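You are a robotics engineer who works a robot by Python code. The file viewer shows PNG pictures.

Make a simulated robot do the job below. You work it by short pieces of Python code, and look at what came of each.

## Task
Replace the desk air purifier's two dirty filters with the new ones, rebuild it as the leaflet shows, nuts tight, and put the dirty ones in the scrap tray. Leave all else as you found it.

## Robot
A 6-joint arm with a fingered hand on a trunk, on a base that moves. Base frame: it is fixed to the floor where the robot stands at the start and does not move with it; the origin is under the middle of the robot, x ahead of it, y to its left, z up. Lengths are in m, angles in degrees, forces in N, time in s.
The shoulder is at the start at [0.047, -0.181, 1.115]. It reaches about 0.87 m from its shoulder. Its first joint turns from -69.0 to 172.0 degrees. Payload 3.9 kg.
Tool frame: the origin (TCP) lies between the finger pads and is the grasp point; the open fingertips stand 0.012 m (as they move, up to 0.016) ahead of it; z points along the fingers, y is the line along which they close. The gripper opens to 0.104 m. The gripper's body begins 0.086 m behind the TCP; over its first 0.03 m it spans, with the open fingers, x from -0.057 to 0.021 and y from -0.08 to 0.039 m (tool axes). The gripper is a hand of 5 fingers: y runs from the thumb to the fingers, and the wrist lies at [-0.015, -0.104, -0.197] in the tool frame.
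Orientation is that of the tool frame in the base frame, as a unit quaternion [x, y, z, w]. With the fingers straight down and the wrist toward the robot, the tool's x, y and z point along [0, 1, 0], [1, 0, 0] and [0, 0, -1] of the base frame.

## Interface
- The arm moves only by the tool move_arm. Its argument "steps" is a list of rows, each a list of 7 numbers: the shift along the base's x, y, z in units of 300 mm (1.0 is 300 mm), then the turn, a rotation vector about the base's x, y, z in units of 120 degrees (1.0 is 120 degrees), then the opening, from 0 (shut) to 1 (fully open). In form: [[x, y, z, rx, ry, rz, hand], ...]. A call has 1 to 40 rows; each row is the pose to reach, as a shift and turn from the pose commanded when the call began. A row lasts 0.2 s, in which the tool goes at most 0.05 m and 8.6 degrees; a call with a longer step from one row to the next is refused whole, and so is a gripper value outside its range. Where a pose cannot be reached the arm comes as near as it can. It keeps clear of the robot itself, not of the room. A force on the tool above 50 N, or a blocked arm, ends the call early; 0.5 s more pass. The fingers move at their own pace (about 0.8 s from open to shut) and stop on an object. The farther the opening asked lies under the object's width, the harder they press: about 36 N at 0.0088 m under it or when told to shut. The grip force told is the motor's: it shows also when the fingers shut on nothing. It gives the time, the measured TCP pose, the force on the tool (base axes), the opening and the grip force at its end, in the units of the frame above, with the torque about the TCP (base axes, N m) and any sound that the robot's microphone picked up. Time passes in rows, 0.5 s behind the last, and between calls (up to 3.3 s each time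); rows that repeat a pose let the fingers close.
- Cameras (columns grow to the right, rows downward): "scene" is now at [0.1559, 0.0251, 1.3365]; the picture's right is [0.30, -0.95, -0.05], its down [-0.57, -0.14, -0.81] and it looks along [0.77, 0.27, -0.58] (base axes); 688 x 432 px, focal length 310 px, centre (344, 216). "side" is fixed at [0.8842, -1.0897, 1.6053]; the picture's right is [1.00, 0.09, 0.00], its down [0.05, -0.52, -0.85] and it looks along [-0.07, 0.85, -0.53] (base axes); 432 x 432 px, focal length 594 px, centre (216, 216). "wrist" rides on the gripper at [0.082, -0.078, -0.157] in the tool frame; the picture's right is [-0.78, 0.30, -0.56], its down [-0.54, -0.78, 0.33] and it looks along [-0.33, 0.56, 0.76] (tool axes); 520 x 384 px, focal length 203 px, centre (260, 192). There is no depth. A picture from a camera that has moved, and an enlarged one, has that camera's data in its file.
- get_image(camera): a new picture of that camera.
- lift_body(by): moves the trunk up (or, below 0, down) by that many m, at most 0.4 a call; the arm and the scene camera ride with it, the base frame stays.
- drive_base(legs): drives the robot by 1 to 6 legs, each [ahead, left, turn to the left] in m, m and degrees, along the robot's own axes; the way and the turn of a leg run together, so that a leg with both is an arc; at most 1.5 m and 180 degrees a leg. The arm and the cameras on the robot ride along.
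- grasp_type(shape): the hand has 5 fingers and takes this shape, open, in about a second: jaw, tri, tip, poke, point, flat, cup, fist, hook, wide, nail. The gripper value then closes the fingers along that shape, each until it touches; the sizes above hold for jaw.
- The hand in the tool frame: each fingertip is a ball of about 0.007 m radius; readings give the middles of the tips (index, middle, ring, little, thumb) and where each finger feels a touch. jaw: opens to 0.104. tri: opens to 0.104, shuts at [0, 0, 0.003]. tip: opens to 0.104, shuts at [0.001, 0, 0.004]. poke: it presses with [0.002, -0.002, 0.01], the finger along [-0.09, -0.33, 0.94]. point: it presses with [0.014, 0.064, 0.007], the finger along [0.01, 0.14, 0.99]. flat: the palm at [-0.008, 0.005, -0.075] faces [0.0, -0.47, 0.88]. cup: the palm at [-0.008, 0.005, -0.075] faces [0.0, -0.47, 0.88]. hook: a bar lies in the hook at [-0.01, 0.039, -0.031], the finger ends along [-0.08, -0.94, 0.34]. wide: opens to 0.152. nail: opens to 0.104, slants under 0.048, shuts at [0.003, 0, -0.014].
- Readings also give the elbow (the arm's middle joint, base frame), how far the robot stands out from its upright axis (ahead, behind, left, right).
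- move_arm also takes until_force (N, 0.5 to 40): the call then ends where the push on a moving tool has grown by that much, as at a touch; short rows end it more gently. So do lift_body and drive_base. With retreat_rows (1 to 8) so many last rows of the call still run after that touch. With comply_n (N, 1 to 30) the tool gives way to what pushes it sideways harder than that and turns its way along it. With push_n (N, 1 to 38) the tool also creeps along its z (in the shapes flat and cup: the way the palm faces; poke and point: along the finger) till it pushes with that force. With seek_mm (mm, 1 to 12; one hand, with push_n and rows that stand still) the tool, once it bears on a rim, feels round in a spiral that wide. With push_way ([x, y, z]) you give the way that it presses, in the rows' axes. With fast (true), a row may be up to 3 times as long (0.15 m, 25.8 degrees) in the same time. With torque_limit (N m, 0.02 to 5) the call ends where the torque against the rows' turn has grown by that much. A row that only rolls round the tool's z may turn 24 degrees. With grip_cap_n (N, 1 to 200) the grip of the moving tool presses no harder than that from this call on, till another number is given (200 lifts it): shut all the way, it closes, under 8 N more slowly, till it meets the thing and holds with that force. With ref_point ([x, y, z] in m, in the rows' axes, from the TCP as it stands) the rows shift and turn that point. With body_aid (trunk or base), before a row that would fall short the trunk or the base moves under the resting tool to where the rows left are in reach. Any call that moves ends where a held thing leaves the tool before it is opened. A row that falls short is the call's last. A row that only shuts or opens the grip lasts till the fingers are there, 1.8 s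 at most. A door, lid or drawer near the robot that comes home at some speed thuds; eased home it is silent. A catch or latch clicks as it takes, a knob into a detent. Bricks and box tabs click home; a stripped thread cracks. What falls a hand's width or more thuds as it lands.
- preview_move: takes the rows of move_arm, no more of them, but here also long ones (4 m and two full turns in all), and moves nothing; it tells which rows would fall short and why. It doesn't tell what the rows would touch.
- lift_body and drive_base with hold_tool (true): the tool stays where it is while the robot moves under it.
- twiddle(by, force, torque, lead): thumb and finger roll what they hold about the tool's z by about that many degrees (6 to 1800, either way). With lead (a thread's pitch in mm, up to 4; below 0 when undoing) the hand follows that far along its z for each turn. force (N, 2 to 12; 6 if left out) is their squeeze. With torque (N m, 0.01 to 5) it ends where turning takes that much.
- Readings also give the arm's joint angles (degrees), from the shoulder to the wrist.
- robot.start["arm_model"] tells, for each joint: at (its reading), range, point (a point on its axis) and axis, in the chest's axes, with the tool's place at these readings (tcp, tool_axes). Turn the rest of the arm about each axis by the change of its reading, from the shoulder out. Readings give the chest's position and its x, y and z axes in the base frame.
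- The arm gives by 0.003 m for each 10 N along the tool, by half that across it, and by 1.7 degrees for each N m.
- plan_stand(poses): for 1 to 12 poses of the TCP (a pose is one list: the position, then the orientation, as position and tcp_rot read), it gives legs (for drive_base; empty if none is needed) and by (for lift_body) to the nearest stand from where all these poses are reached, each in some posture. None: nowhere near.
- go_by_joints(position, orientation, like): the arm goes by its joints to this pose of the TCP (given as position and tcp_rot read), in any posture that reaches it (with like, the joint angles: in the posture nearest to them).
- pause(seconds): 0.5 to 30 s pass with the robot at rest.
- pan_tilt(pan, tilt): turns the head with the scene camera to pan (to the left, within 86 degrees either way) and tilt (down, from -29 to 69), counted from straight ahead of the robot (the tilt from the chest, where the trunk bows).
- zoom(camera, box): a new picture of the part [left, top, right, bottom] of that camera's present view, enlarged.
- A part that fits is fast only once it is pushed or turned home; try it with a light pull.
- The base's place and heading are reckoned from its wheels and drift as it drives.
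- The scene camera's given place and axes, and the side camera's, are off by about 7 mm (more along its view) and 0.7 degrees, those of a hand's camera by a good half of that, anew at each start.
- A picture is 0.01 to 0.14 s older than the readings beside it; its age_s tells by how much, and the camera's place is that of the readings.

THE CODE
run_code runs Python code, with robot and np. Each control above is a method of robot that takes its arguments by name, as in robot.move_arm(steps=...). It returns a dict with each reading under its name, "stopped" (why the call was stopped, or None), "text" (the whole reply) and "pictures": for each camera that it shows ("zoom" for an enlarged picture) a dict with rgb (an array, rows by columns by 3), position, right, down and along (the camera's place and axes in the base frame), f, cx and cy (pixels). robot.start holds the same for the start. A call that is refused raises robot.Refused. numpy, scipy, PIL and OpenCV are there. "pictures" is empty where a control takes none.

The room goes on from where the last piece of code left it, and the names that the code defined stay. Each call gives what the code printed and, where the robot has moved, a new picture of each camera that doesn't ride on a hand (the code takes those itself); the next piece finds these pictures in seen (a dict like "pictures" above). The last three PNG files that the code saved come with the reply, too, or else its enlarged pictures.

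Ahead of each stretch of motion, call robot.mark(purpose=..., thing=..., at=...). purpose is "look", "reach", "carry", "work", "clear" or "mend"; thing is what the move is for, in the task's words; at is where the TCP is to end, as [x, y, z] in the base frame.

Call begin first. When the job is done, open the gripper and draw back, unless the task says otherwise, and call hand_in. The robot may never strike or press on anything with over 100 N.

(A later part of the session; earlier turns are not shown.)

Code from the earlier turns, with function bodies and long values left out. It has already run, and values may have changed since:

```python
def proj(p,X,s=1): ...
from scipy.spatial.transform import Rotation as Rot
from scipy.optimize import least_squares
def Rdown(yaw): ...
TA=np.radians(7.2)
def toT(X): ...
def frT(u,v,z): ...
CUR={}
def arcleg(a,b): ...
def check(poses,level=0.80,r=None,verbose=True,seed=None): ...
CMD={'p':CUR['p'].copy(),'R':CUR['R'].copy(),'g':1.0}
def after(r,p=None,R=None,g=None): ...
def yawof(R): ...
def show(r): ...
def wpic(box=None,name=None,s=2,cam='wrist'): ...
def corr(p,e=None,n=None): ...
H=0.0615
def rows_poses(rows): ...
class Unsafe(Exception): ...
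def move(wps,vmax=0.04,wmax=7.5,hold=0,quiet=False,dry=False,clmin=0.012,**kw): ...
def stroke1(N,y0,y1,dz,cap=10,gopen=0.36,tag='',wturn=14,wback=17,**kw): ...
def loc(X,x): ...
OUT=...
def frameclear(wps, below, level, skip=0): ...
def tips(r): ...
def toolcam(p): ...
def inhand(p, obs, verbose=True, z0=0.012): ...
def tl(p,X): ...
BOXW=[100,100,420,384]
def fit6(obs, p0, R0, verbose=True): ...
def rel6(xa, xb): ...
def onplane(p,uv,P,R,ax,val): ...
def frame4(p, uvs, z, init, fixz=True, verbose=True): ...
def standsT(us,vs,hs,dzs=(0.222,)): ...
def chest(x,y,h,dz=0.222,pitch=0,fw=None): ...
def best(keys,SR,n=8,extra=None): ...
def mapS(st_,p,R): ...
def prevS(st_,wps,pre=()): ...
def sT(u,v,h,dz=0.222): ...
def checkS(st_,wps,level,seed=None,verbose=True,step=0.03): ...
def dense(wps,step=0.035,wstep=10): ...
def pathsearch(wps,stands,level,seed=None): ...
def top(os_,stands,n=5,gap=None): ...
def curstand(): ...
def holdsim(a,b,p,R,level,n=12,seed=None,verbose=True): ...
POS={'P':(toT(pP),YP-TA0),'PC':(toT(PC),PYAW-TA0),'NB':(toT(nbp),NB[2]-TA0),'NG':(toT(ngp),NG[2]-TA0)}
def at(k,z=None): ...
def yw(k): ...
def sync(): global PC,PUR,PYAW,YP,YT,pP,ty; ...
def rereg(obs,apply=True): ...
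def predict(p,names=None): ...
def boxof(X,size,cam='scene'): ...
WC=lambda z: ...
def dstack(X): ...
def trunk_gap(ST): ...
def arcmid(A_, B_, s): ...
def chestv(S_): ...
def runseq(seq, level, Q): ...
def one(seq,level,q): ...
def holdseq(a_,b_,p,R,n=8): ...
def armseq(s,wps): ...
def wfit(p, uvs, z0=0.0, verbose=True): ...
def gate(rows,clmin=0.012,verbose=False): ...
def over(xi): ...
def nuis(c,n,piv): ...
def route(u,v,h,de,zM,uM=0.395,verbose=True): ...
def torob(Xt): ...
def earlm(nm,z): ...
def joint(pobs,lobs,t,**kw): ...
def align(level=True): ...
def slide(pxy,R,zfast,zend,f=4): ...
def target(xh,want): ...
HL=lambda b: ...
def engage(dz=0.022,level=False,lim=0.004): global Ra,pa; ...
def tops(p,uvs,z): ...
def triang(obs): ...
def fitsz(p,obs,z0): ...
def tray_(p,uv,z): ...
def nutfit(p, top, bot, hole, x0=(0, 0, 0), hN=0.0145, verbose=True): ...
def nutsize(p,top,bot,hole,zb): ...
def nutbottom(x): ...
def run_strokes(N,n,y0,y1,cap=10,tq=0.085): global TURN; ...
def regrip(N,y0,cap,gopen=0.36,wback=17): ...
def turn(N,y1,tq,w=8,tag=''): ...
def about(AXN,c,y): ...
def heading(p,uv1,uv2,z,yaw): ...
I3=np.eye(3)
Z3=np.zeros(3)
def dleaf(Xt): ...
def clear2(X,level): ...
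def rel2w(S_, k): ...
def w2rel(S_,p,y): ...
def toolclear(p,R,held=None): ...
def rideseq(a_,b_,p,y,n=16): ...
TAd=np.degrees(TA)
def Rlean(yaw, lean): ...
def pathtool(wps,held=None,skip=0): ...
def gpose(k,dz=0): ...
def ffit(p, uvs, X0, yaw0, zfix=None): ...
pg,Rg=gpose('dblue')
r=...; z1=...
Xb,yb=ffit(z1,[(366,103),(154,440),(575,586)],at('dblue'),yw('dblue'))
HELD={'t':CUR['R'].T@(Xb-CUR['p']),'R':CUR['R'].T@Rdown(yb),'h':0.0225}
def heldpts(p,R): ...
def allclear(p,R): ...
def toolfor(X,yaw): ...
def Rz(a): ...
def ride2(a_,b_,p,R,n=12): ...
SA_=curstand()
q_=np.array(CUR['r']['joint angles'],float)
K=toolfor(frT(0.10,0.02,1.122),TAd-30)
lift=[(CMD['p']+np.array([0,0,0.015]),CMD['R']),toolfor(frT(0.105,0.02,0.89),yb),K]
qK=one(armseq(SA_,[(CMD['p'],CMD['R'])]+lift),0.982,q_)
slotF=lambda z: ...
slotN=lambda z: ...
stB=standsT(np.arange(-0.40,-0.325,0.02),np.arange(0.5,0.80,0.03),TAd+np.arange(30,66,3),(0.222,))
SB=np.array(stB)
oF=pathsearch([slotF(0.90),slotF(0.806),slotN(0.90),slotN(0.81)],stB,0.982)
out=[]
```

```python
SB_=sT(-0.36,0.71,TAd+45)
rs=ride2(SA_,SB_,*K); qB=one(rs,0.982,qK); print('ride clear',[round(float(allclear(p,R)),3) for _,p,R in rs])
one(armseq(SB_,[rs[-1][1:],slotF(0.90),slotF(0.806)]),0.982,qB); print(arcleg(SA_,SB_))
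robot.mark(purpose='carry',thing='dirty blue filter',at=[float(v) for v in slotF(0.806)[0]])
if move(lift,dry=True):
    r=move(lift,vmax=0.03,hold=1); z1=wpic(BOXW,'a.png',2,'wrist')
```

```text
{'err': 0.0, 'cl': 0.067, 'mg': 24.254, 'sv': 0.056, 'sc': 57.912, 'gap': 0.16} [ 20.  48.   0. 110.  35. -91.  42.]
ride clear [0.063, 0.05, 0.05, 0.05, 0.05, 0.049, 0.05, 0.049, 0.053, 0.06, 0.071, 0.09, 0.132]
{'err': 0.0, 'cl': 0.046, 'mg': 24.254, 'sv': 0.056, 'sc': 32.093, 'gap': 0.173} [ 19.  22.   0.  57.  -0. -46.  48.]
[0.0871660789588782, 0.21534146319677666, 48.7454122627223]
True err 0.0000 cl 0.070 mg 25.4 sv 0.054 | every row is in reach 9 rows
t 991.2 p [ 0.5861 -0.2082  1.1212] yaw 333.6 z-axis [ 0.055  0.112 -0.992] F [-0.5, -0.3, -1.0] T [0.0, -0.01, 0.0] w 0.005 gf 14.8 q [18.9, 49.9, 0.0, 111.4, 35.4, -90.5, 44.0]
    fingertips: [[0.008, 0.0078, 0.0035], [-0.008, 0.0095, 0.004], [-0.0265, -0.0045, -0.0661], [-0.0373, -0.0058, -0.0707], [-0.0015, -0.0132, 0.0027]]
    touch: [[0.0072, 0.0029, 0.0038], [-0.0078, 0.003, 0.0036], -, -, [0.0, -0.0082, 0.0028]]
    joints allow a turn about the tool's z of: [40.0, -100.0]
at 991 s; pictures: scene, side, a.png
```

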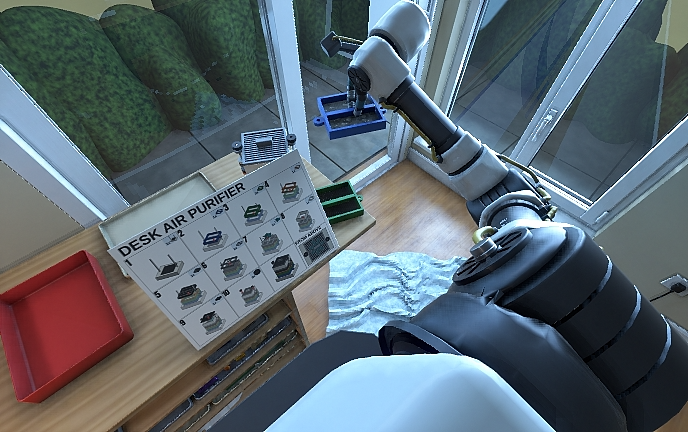

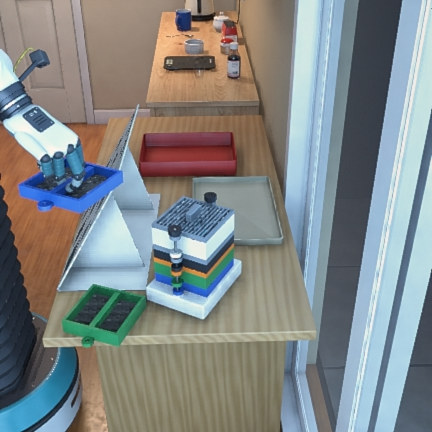

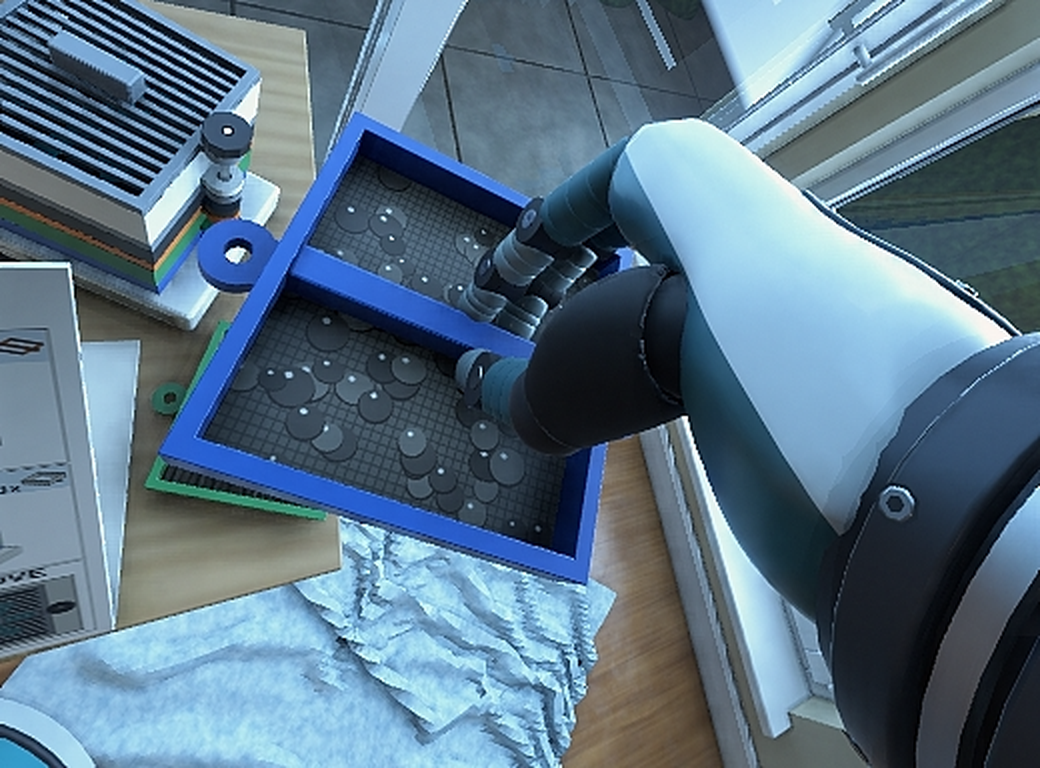

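```python
robot.mark(purpose='carry',thing='dirty blue filter',at=[float(v) for v in slotF(0.806)[0]])
r=robot.drive_base(legs=[arcleg(curstand(),SB_)]); after(r); show(r); print(r['stopped'],curstand(),SB_)
ps=wpic(None,'s.png',2,'scene'); pw=wpic(None,'w.png',2,'wrist'); predict(ps,); predict(pw)
```

```text
t 994.5 p [0.7199 0.5315 1.1224] yaw 21.1 z-axis [-0.045  0.118 -0.992] F [0.1, -0.1, -1.0] T [0.03, 0.01, -0.01] w 0.0044 gf 14.4 q [19.1, 49.5, 0.0, 111.3, 35.2, -90.7, 43.8]
    fingertips: [[0.0088, 0.0073, 0.0044], [-0.0085, 0.0095, 0.0043], [-0.0265, -0.0045, -0.0661], [-0.0373, -0.0058, -0.0707], [0.0003, -0.0132, 0.0029]]
    touch: [[0.0091, 0.0032, 0.0038], [-0.0088, 0.0037, 0.0039], -, -, [-0.0003, -0.0084, 0.0028]]
None (0.0615, 0.4438, 49.9, 0.22129999999999983) (np.float64(0.05810209318111202), np.float64(0.44286886237583706), np.float64(51.2454122627223), 0.222)
{'foot_near': (1117, 494), 'foot_far': (818, 467), 'nut1': (1152, 389), 'nut2': (1143, 372), 'leaf_top': (1280, 400), 'rod_near': (1230, 359), 'foot_front': (1163, 628), 'corner': (1285, 639), 'rod_far': (1104, 320), 'foot_rf': (1046, 397), 'foot_rn': (1151, 433), 'thr_near': (1222, 367), 'thr_far': (1098, 328), 'ear_blue': (1154, 430), 'ear_green': (1164, 421), 'top_nl': (1207, 403), 'top_nr': (1210, 338), 'top_fr': (1109, 306), 'top_fl': (1098, 367), 'ear_black': (1183, 403), 'tr_nr': (761, 331), 'tr_fl': (617, 472)}
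{'foot_far': (433, 722), 'tr_nr': (500, 494), 'tr_fl': (111, 625)}
at 994 s; pictures: scene, side, s.png, w.png
```

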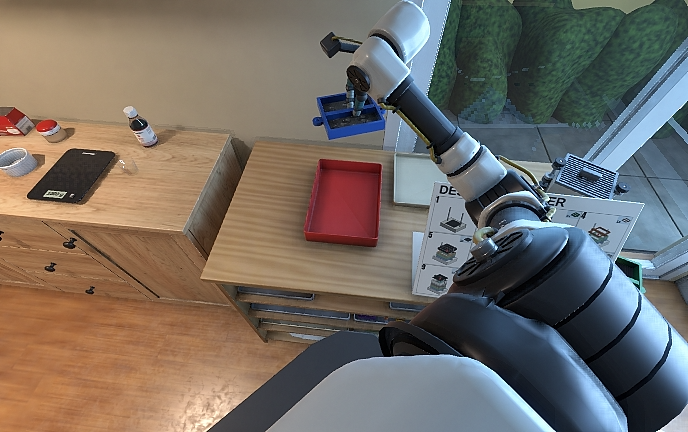

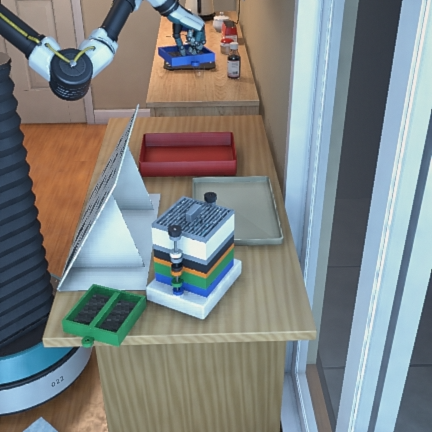

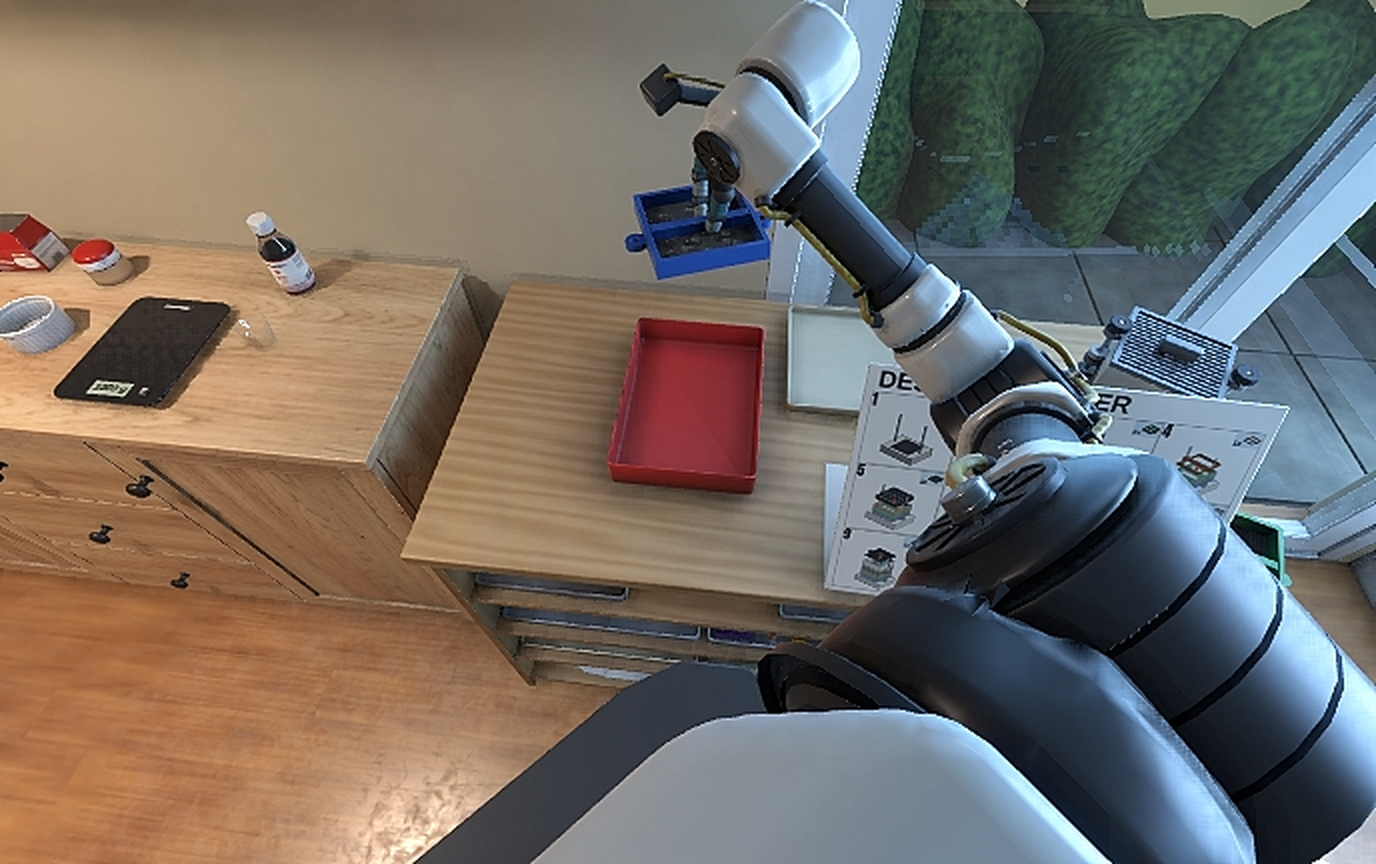

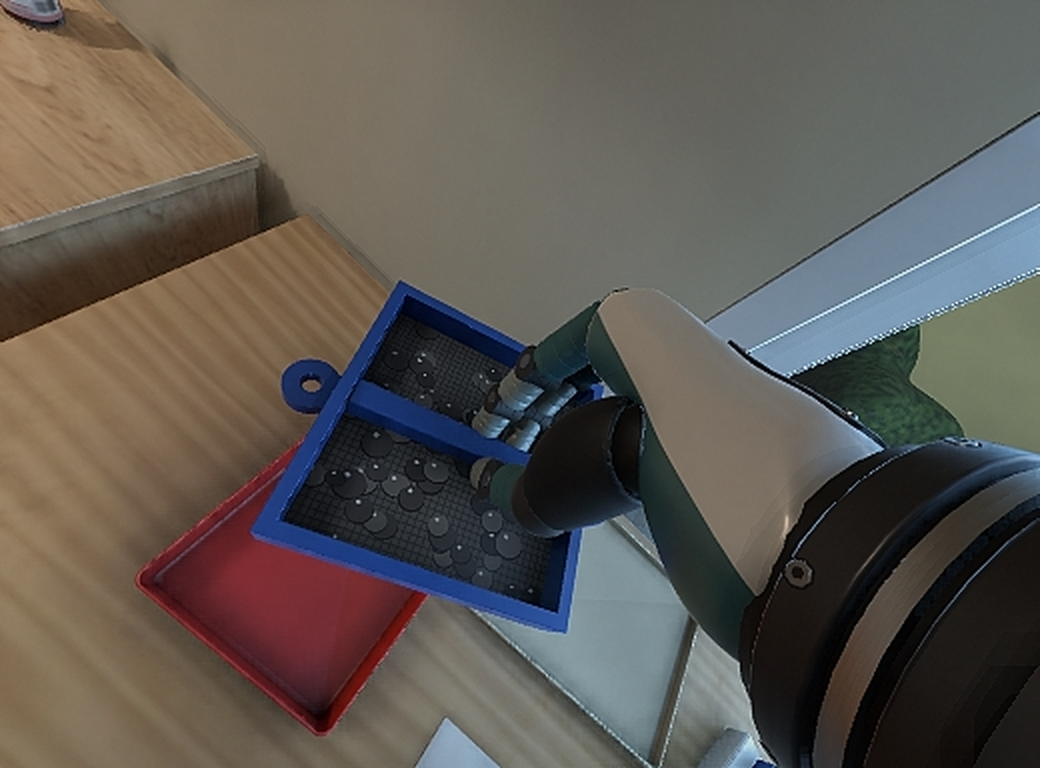

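```python
z1=wpic([50,210,230,380],'a.png',2,'wrist'); z2=wpic([280,145,410,260],'b.png',2,'scene'); z3=wpic(BOXW,'c.png',2,'wrist')
```

```text
at 994 s; pictures: a.png, b.png, c.png
```

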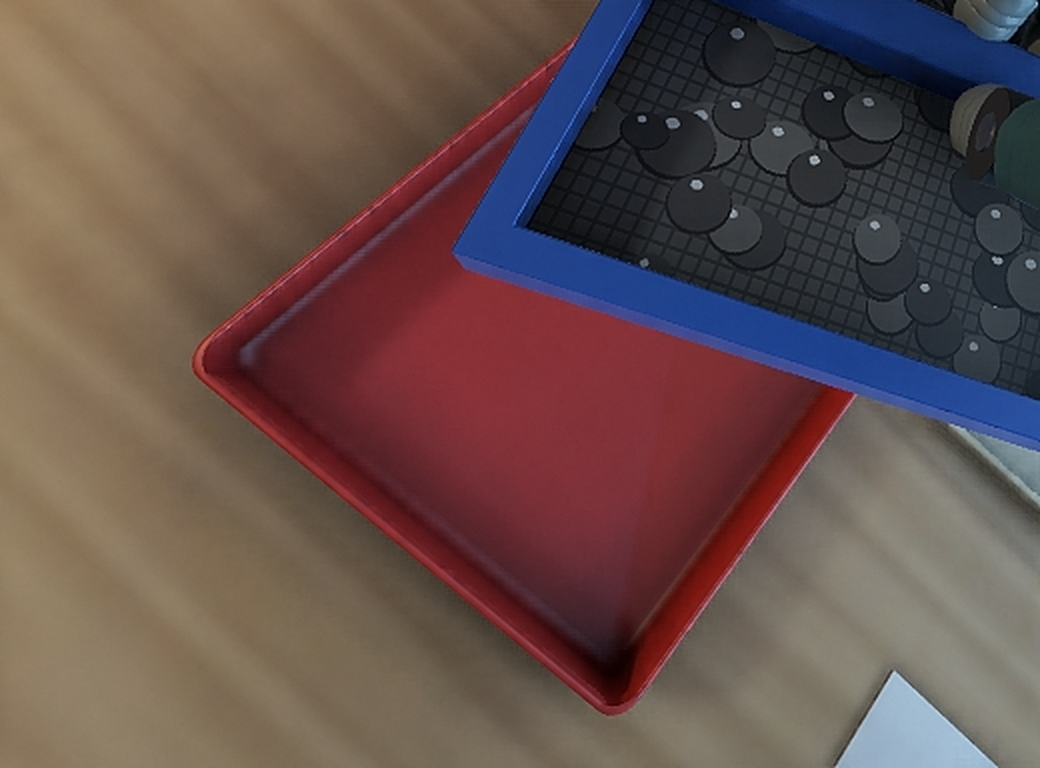

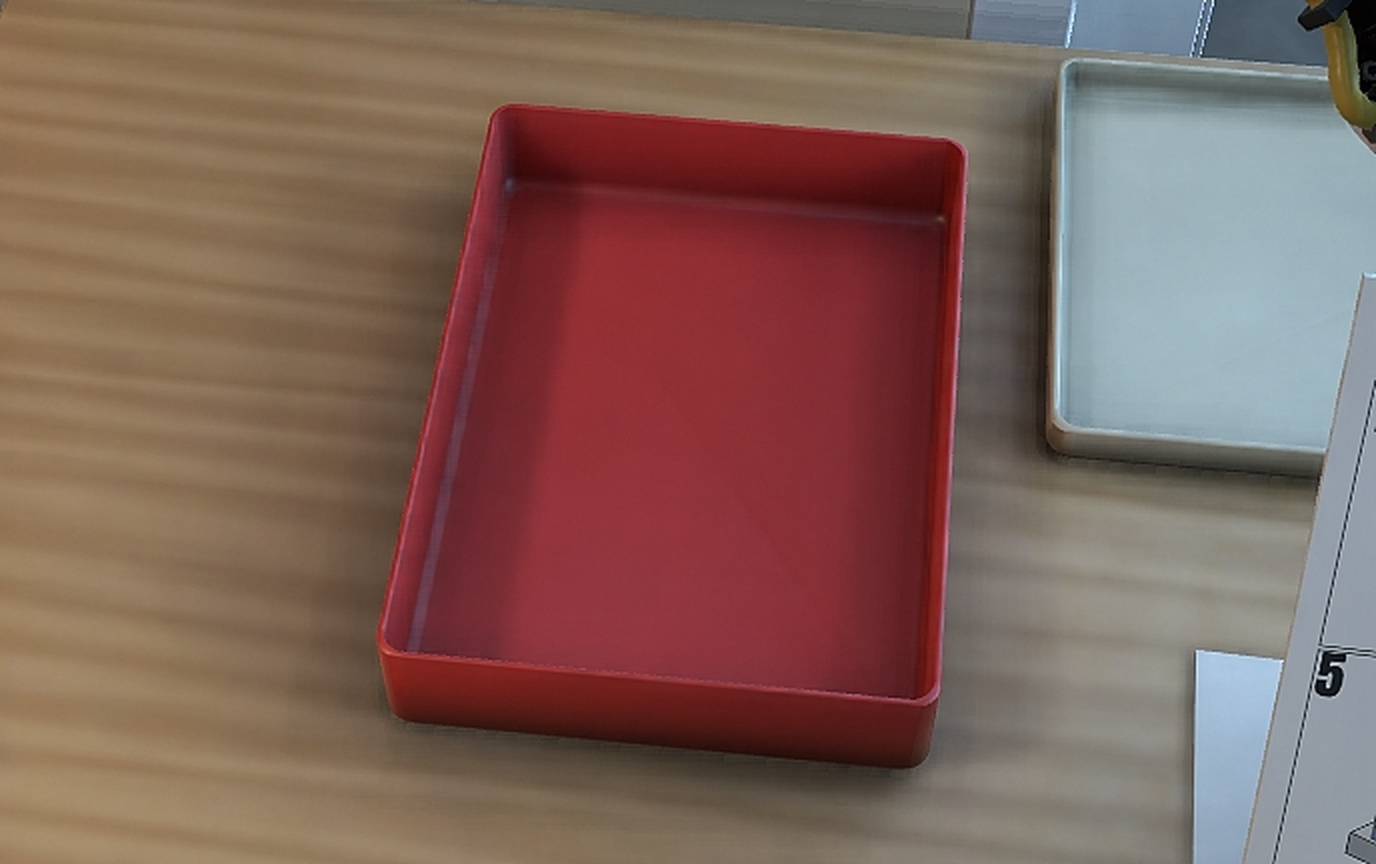

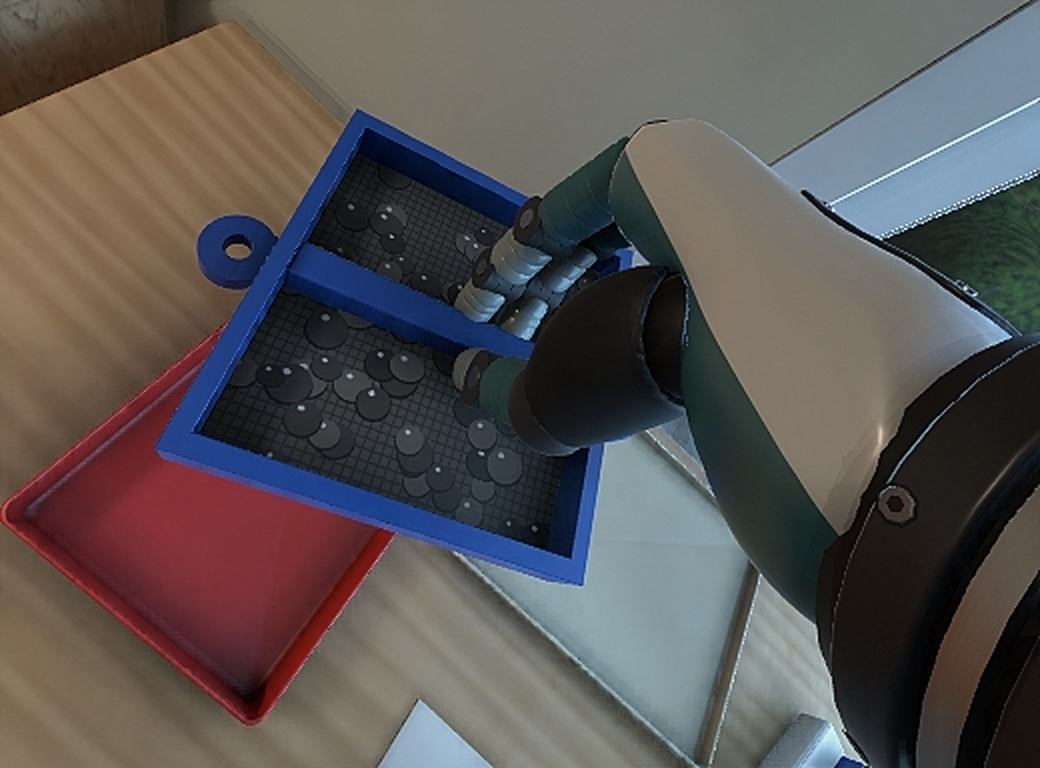

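```python
def trayfit(obs,zfix=None,size=None):
    def f(x):
        z=x[5] if zfix is None else zfix; M=Rz(x[2]); o=[]; hs=x[3:5] if size is None else size
        for p,ed,uv in obs:
            Y=(onplane(p,uv,Z3,I3,2,z)-np.array([x[0],x[1],0]))@M
            o.append({'u+':Y[0]-hs[0],'u-':-Y[0]-hs[0],'v+':Y[1]-hs[1],'v-':-Y[1]-hs[1]}[ed]*1000)
        return np.array(o)
    c=frT(0.28,0.742,0); s=least_squares(f,[c[0],c[1],np.degrees(TA),0.138,0.096,0.843],x_scale=[.001,.001,.2,.001,.001,.001])
    print('centre',s.x[:2].round(4),'T',toT(np.r_[s.x[:2],0])[:2].round(4),'head %.2f'%(s.x[2]-np.degrees(TA)),'half',s.x[3:5].round(4),'z %.4f'%s.x[5],'res',s.fun.round(1)); return s.x
oS=[(z2,'v+',(489,125)),(z2,'v+',(380,625)),(z2,'u+',(520,103)),(z2,'u+',(945,139)),(z2,'v-',(968,160)),(z2,'v-',(941,685)),(z2,'u-',(405,657)),(z2,'u-',(915,706))]
oW=[(z1,'v+',(205,342)),(z1,'v+',(570,42)),(z1,'u-',(205,385)),(z1,'u-',(595,707)),(z1,'v-',(640,700)),(z1,'v-',(856,395))]
xt=trayfit(oS+oW); xs=trayfit(oS,0.842); xw=trayfit(oW,0.842,xs[3:5])
def hfit(p,uvs,ear=None):
    # full pose of the held frame in tool axes
    C=[(H,H),(H,-H),(-H,-H),(-H,H)]; cam=toolcam(p); rv0=Rot.from_matrix(HELD['R']).as_rotvec()
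    def f(x):
        Rr=Rot.from_rotvec(x[3:]).as_matrix()
        return np.concatenate([proj(cam,x[:3]+Rr@np.array([c[0],c[1],0]),2)-np.array(uv) for c,uv in zip(C,uvs) if uv is not None]+[(x[3:5]-rv0[:2])*20])
    s=least_squares(f,np.r_[HELD['t'],rv0],x_scale=[.001]*3+[.01]*3)
    print('t mm',(s.x[:3]*1000).round(1),'rot',np.degrees(s.x[3:]).round(1),'was',np.degrees(rv0).round(1),'res',s.fun.round(1)); return s.x
xh=hfit(z3,[(357,109),(156,447),(583,583),(633,250)])
```

```text
centre [0.7112 0.5471] T [0.3005 0.7425] head -2.17 half [0.1424 0.1022] z 0.8266 res [-0.1 -0.4  0.4 -0.4  0.5  0.4 -0.2 -0.1 -0.2  0.7  0.4 -0.1 -0.2 -0.8]
centre [0.6988 0.5447] T [0.288  0.7415] head -2.20 half [0.1392 0.1001] z 0.8430 res [ 0.2 -0.2  0.4 -0.4 -0.   0.  -0.   0. ]
centre [0.7099 0.5479] T [0.2994 0.7435] head -2.00 half [0.138 0.096] z 0.8430 res [-1.7 -1.2 -0.   0.  -1.3 -1.6]
t mm [13.7 -2.7  0.8] rot [ 0.4 -9.2 -3.5] was [ 0.1 -7.2 -2.4] res [-0.6 -0.3  0.2 -0.1  0.   0.   0.2  0.5  0.1 -0.7]
at 994 s; pictures: none, as the robot has not moved
```

```python
HELD['t']=xh[:3].copy(); HELD['R']=Rot.from_rotvec(xh[3:]).as_matrix()
TRAY={'c':np.array([0.7108,0.5473,0]),'h':np.degrees(TA)-2.1}
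def slot(s,z): return toolfor(TRAY['c']+Rz(TRAY['h'])@np.array([s*0.0665,0,0])+np.array([0,0,z]),TRAY['h'])
wps=[slot(1,0.96),slot(1,0.875)]
_=check(dense([(CMD['p'],CMD['R'])]+wps+[slot(1,0.806)],0.06),0.982)
if move(wps,dry=True):
    robot.mark(purpose='carry',thing='dirty blue filter',at=[float(v) for v in slot(1,0.806)[0]])
    r=move(wps,vmax=0.032,hold=1)
    z1=wpic([0,60,400,384],'a.png',2,'wrist'); z2=wpic([280,145,410,260],'b.png',2,'scene'); z3=wpic([120,90,260,200],'c.png',2,'side')
```

```text
[0.308 0.726 1.122] [ 19.  50.   0. 110.  36. -90.  43.] elT [0.02 0.47 1.15] err 0.000 cl 0.070 mg 25 sv 0.054
[0.328 0.726 1.068] [ 18.  42.   0. 103.  25. -85.  44.] elT [0.01 0.5  1.12] err 0.000 cl 0.053 mg 30 sv 0.073
[0.348 0.726 1.013] [ 18.  36.   0.  94.  16. -79.  46.] elT [-0.01  0.53  1.1 ] err 0.000 cl 0.044 mg 36 sv 0.094
[0.368 0.727 0.959] [ 20.  30.   0.  82.   8. -71.  49.] elT [-0.02  0.56  1.09] err 0.000 cl 0.041 mg 44 sv 0.109
[0.368 0.727 0.916] [ 20.  28.   0.  76.   6. -64.  49.] elT [-0.02  0.57  1.08] err 0.000 cl 0.042 mg 51 sv 0.112
[0.368 0.727 0.874] [ 20.  25.   0.  68.   3. -57.  49.] elT [-0.03  0.58  1.07] err 0.000 cl 0.043 mg 48 sv 0.107
[0.368 0.727 0.839] [ 21.  24.   0.  60.   1. -50.  50.] elT [-0.03  0.59  1.07] err 0.000 cl 0.045 mg 47 sv 0.098
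[0.368 0.727 0.805] [ 23.  22.   0.  50.  -1. -43.  50.] elT [-0.03  0.6   1.07] err 0.000 cl 0.049 mg 45 sv 0.082
True err 0.0000 cl 0.041 mg 27.5 sv 0.065 | every row is in reach 8 rows
t 997.2 p [0.7795 0.5363 0.8741] yaw 0.3 z-axis [ 0.005  0.161 -0.987] F [-1.5, -0.6, 0.2] T [0.0, -0.01, 0.02] w 0.0038 gf 14.3 q [19.0, 25.3, 0.0, 69.4, 2.8, -57.3, 50.4]
    fingertips: [[0.01, 0.0068, 0.0044], [-0.0085, 0.0095, 0.0043], [-0.0265, -0.0045, -0.0661], [-0.0373, -0.0058, -0.0707], [0.0003, -0.0132, 0.0029]]
    touch: [[0.0089, 0.0016, 0.004], [-0.0108, 0.0046, 0.0035], -, -, [-0.0008, -0.0079, 0.0038]]
    joints allow a turn about the tool's z of: [70.0, -80.0]
at 997 s; pictures: scene, side, a.png, b.png, c.png
```

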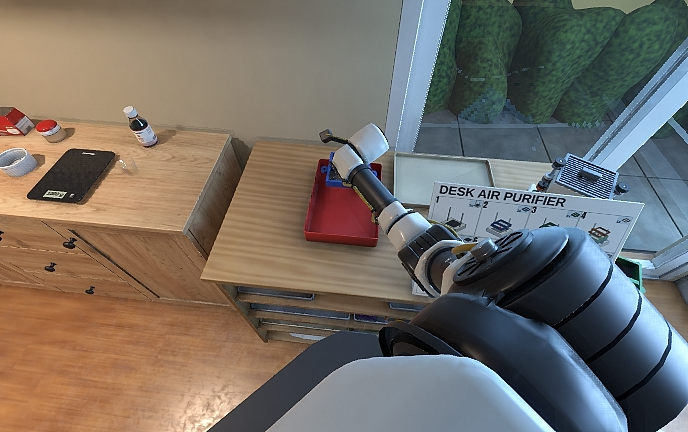

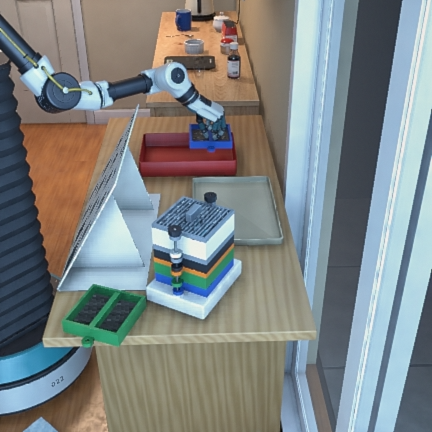

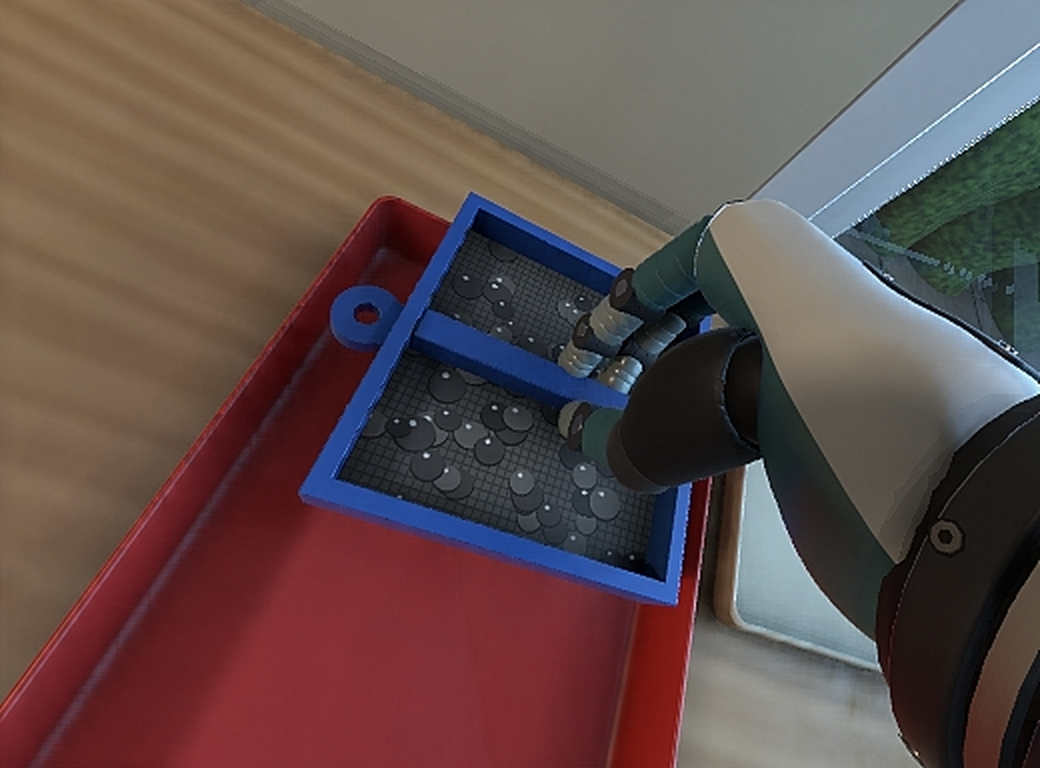

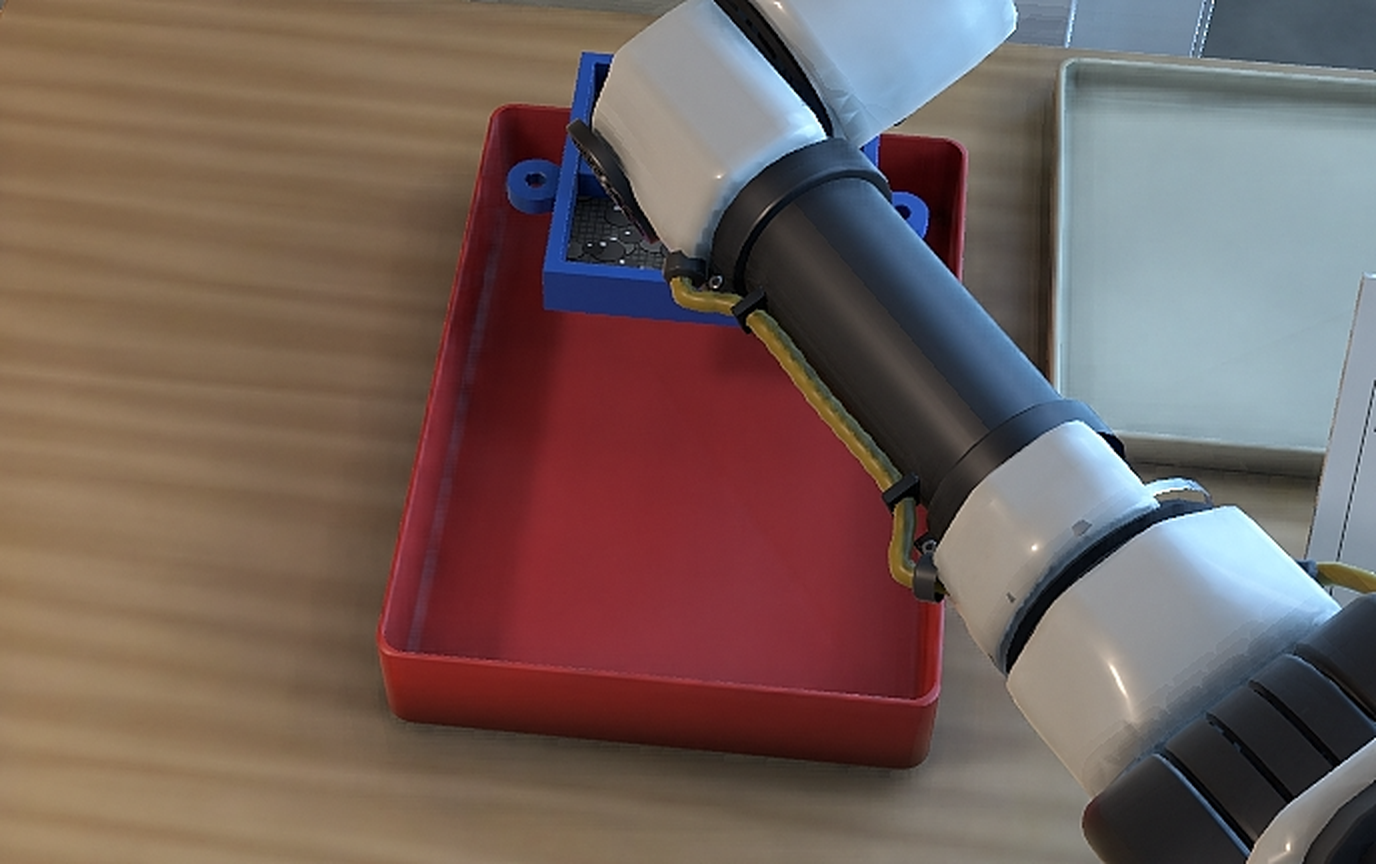

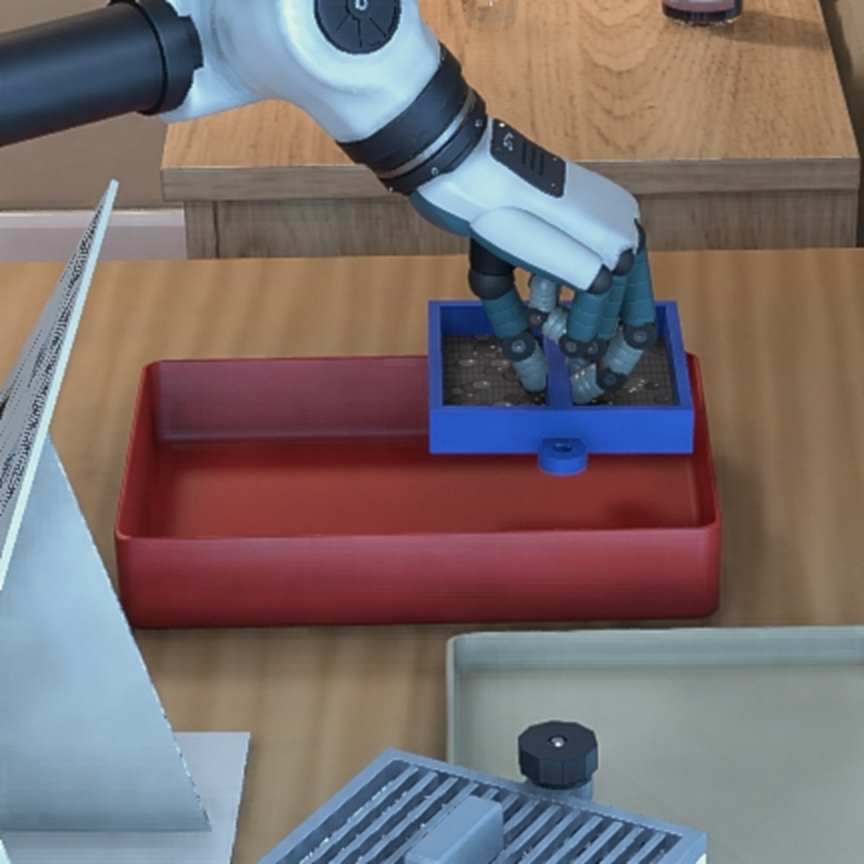

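```python
oW2=[(z1,'v+',(368,208)),(z1,'v+',(2,706)),(z1,'u+',(410,203)),(z1,'u+',(448,221)),(z1,'v-',(709,485)),(z1,'v-',(677,765))]
xt=trayfit(oW+oW2)
xh=hfit(z1,[(472,192),(299,493),(677,604)])
X=CUR['p']+CUR['R']@xh[:3]; Rf=CUR['R']@Rot.from_rotvec(xh[3:]).as_matrix()
print('filter in tray',((X-np.r_[xt[:2],0])@Rz(xt[2])).round(4),'yaw diff',(yawof(Rf)-xt[2]+180)%360-180,'normal',Rf[:,2].round(3))
```

```text
centre [0.7103 0.5474] T [0.2997 0.743 ] head -1.98 half [0.1409 0.1007] z 0.8322 res [ 0.3  0.7 -0.1  0.1 -0.  -0.2 -0.4 -0.6 -0.1  0.1 -0.4  0.7]
t mm [13.2 -3.   0.2] rot [ 1.1 -9.  -4.4] was [ 0.4 -9.2 -3.5] res [-1.3 -0.4  0.9 -0.5 -0.1  1.   0.2  0.1]
filter in tray [ 0.0662 -0.003   0.876 ] yaw diff 0.4886669419036309 normal [-0.007  0.003 -1.   ]
at 997 s; pictures: none, as the robot has not moved
```

```python
HELD['t']=xh[:3].copy(); HELD['R']=Rot.from_rotvec(xh[3:]).as_matrix()
TRAY={'c':np.r_[xt[:2],0],'h':xt[2]}
robot.mark(purpose='carry',thing='dirty blue filter',at=[float(v) for v in slot(1,0.806)[0]])
r=move([slot(1,0.85),slot(1,0.820)],vmax=0.02,quiet=True); print(r['contact_force'])
if not r['stopped'] and np.linalg.norm(r['contact_force'])<3.5:
    r=move([slot(1,0.799)],vmax=0.004,until_force=3); print(r['stopped'])
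z1=wpic([0,60,400,384],'a.png',2,'wrist'); z3=wpic([120,90,260,200],'c.png',2,'side')
print('top z',(CUR['p']+CUR['R']@HELD['t']).round(4))
```

```text
[-0.5, -0.1, -0.5]
t 1000.2 p [0.7798 0.5382 0.804 ] yaw 359.8 z-axis [ 0.014  0.155 -0.988] F [-1.1, 0.1, 0.1] T [-0.02, -0.01, -0.02] w 0.0045 gf 15.6 q [22.6, 21.3, 0.0, 51.6, -3.3, -43.0, 52.3]
    fingertips: [[0.0084, 0.0072, 0.004], [-0.0085, 0.0095, 0.0043], [-0.0265, -0.0045, -0.0661], [-0.0373, -0.0058, -0.0707], [0.0003, -0.0132, 0.0029]]
    touch: [[0.0079, 0.0025, 0.0034], [-0.0095, 0.0042, 0.0045], -, -, [0.0002, -0.0081, 0.0028]]
    joints allow a turn about the tool's z of: [50.0, -60.0]
    stopped in row 6: the force on the tool changed by as much as was asked; the commanded pose now lies on the row's line, as far along as the tool got
stopped in row 6: the force on the tool changed by as much as was asked; the commanded pose now lies on the row's line, as far along as the tool got
top z [0.7769 0.5513 0.8058]
at 1000 s; pictures: scene, side, a.png, c.png
```

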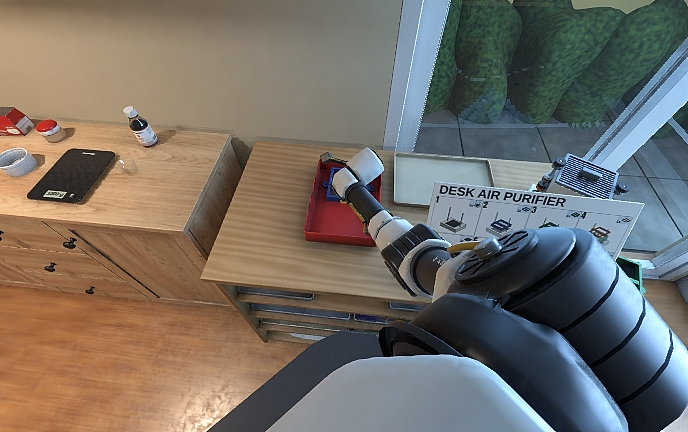

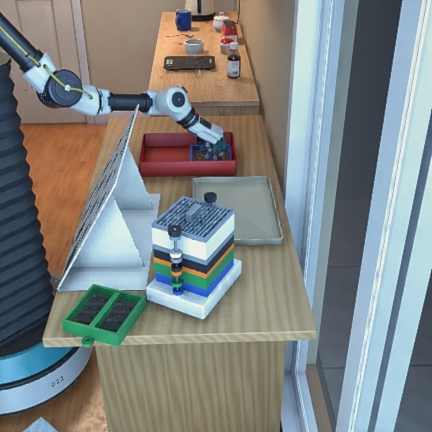

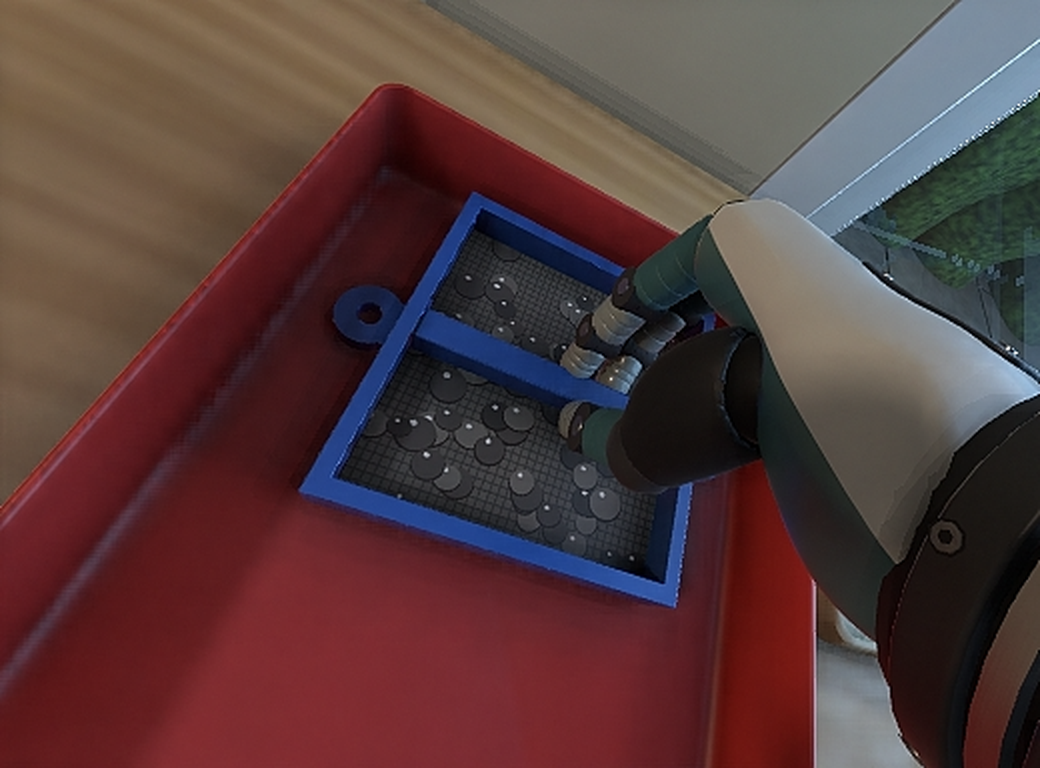

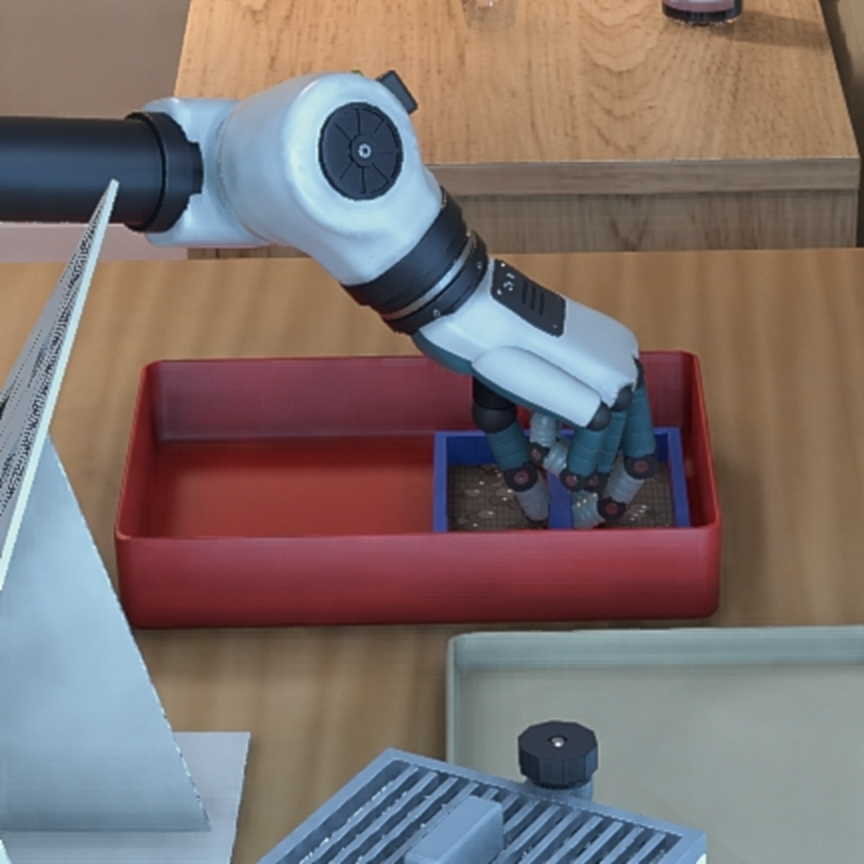

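```python
legAB=arcleg(SA_,SB_); SBo=curstand()
Kb=ride2(SA_,SBo,*K,n=1)[-1][1:]
p0=CMD['p'].copy(); R_=CMD['R'].copy()
robot.mark(purpose='clear',thing='dirty blue filter',at=[float(v) for v in Kb[0]])
r=move([(p0,R_,0.28)],quiet=True); tips(r)
wps=[(p0+np.array([0,0,0.025]),R_),(p0+np.array([-0.005,0,0.12]),R_),Kb]
if move(wps,dry=True):
    r=move(wps,vmax=0.035)
    z2=wpic([280,145,410,260],'b.png',2,'scene')
    robot.mark(purpose='reach',thing='dirty green filter',at=[float(v) for v in gpose('dgreen')[0]])
    r=robot.drive_base(legs=[[-v for v in legAB]]); after(r); show(r); print(r['stopped'],curstand(),SA_)
    z1=wpic(BOXW,'a.png',2,'wrist'); predict(z1)
```

```text
tips [[0.0081, 0.0217, 0.0043], [-0.0095, 0.0225, 0.0039], [-0.0257, -0.0067, -0.0568], [0.0002, -0.0229, 0.0034]] [] F [0.22, -0.07, 0.36] w 0.0296 gf 0.1 p [0.7796 0.5381 0.8039]
True err 0.0000 cl 0.045 mg 25.5 sv 0.053 | every row is in reach 10 rows
t 1004.0 p [0.7191 0.5299 1.1215] yaw 21.3 z-axis [-0.044  0.112 -0.993] F [0.0, -0.2, 0.2] T [-0.01, -0.01, 0.0] w 0.0286 gf 0.0 q [18.7, 50.1, 0.0, 111.5, 35.6, -90.5, 43.8]
    fingertips: [[0.0081, 0.0217, 0.0043], [-0.0095, 0.0225, 0.0039], [-0.0247, -0.007, -0.0559], [-0.0361, -0.009, -0.0621], [0.0002, -0.0229, 0.0034]]
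    joints allow a turn about the tool's z of: [40.0, -100.0]
t 1007.1 p [ 0.5819 -0.2059  1.1207] yaw 333.9 z-axis [ 0.053  0.111 -0.992] F [-1.2, -1.0, -0.2] T [0.02, 0.04, 0.02] w 0.0286 gf 0.1 q [18.5, 50.1, 0.0, 111.5, 35.7, -90.2, 43.9]
    fingertips: [[0.0081, 0.0217, 0.0043], [-0.0095, 0.0225, 0.0039], [-0.0247, -0.007, -0.0559], [-0.0361, -0.009, -0.0621], [0.0002, -0.0229, 0.0034]]
None (0.0774, 0.216, 2.6, 0.22229999999999994) (0.0771, 0.2183, 2.5, 0.22229999999999994)
{'foot_near': (133, 339), 'nut1': (273, 135), 'nut2': (270, 105), 'leaf_top': (63, 260), 'rod_near': (217, 110), 'foot_front': (111, 622), 'corner': (342, 559), 'foot_rf': (3, 150), 'foot_rn': (212, 223), 'thr_near': (217, 123), 'ear_blue': (212, 218), 'ear_green': (213, 206), 'top_nl': (148, 205), 'top_nr': (239, 59), 'ear_black': (214, 182)}
at 1007 s; pictures: scene, side, b.png, a.png
```

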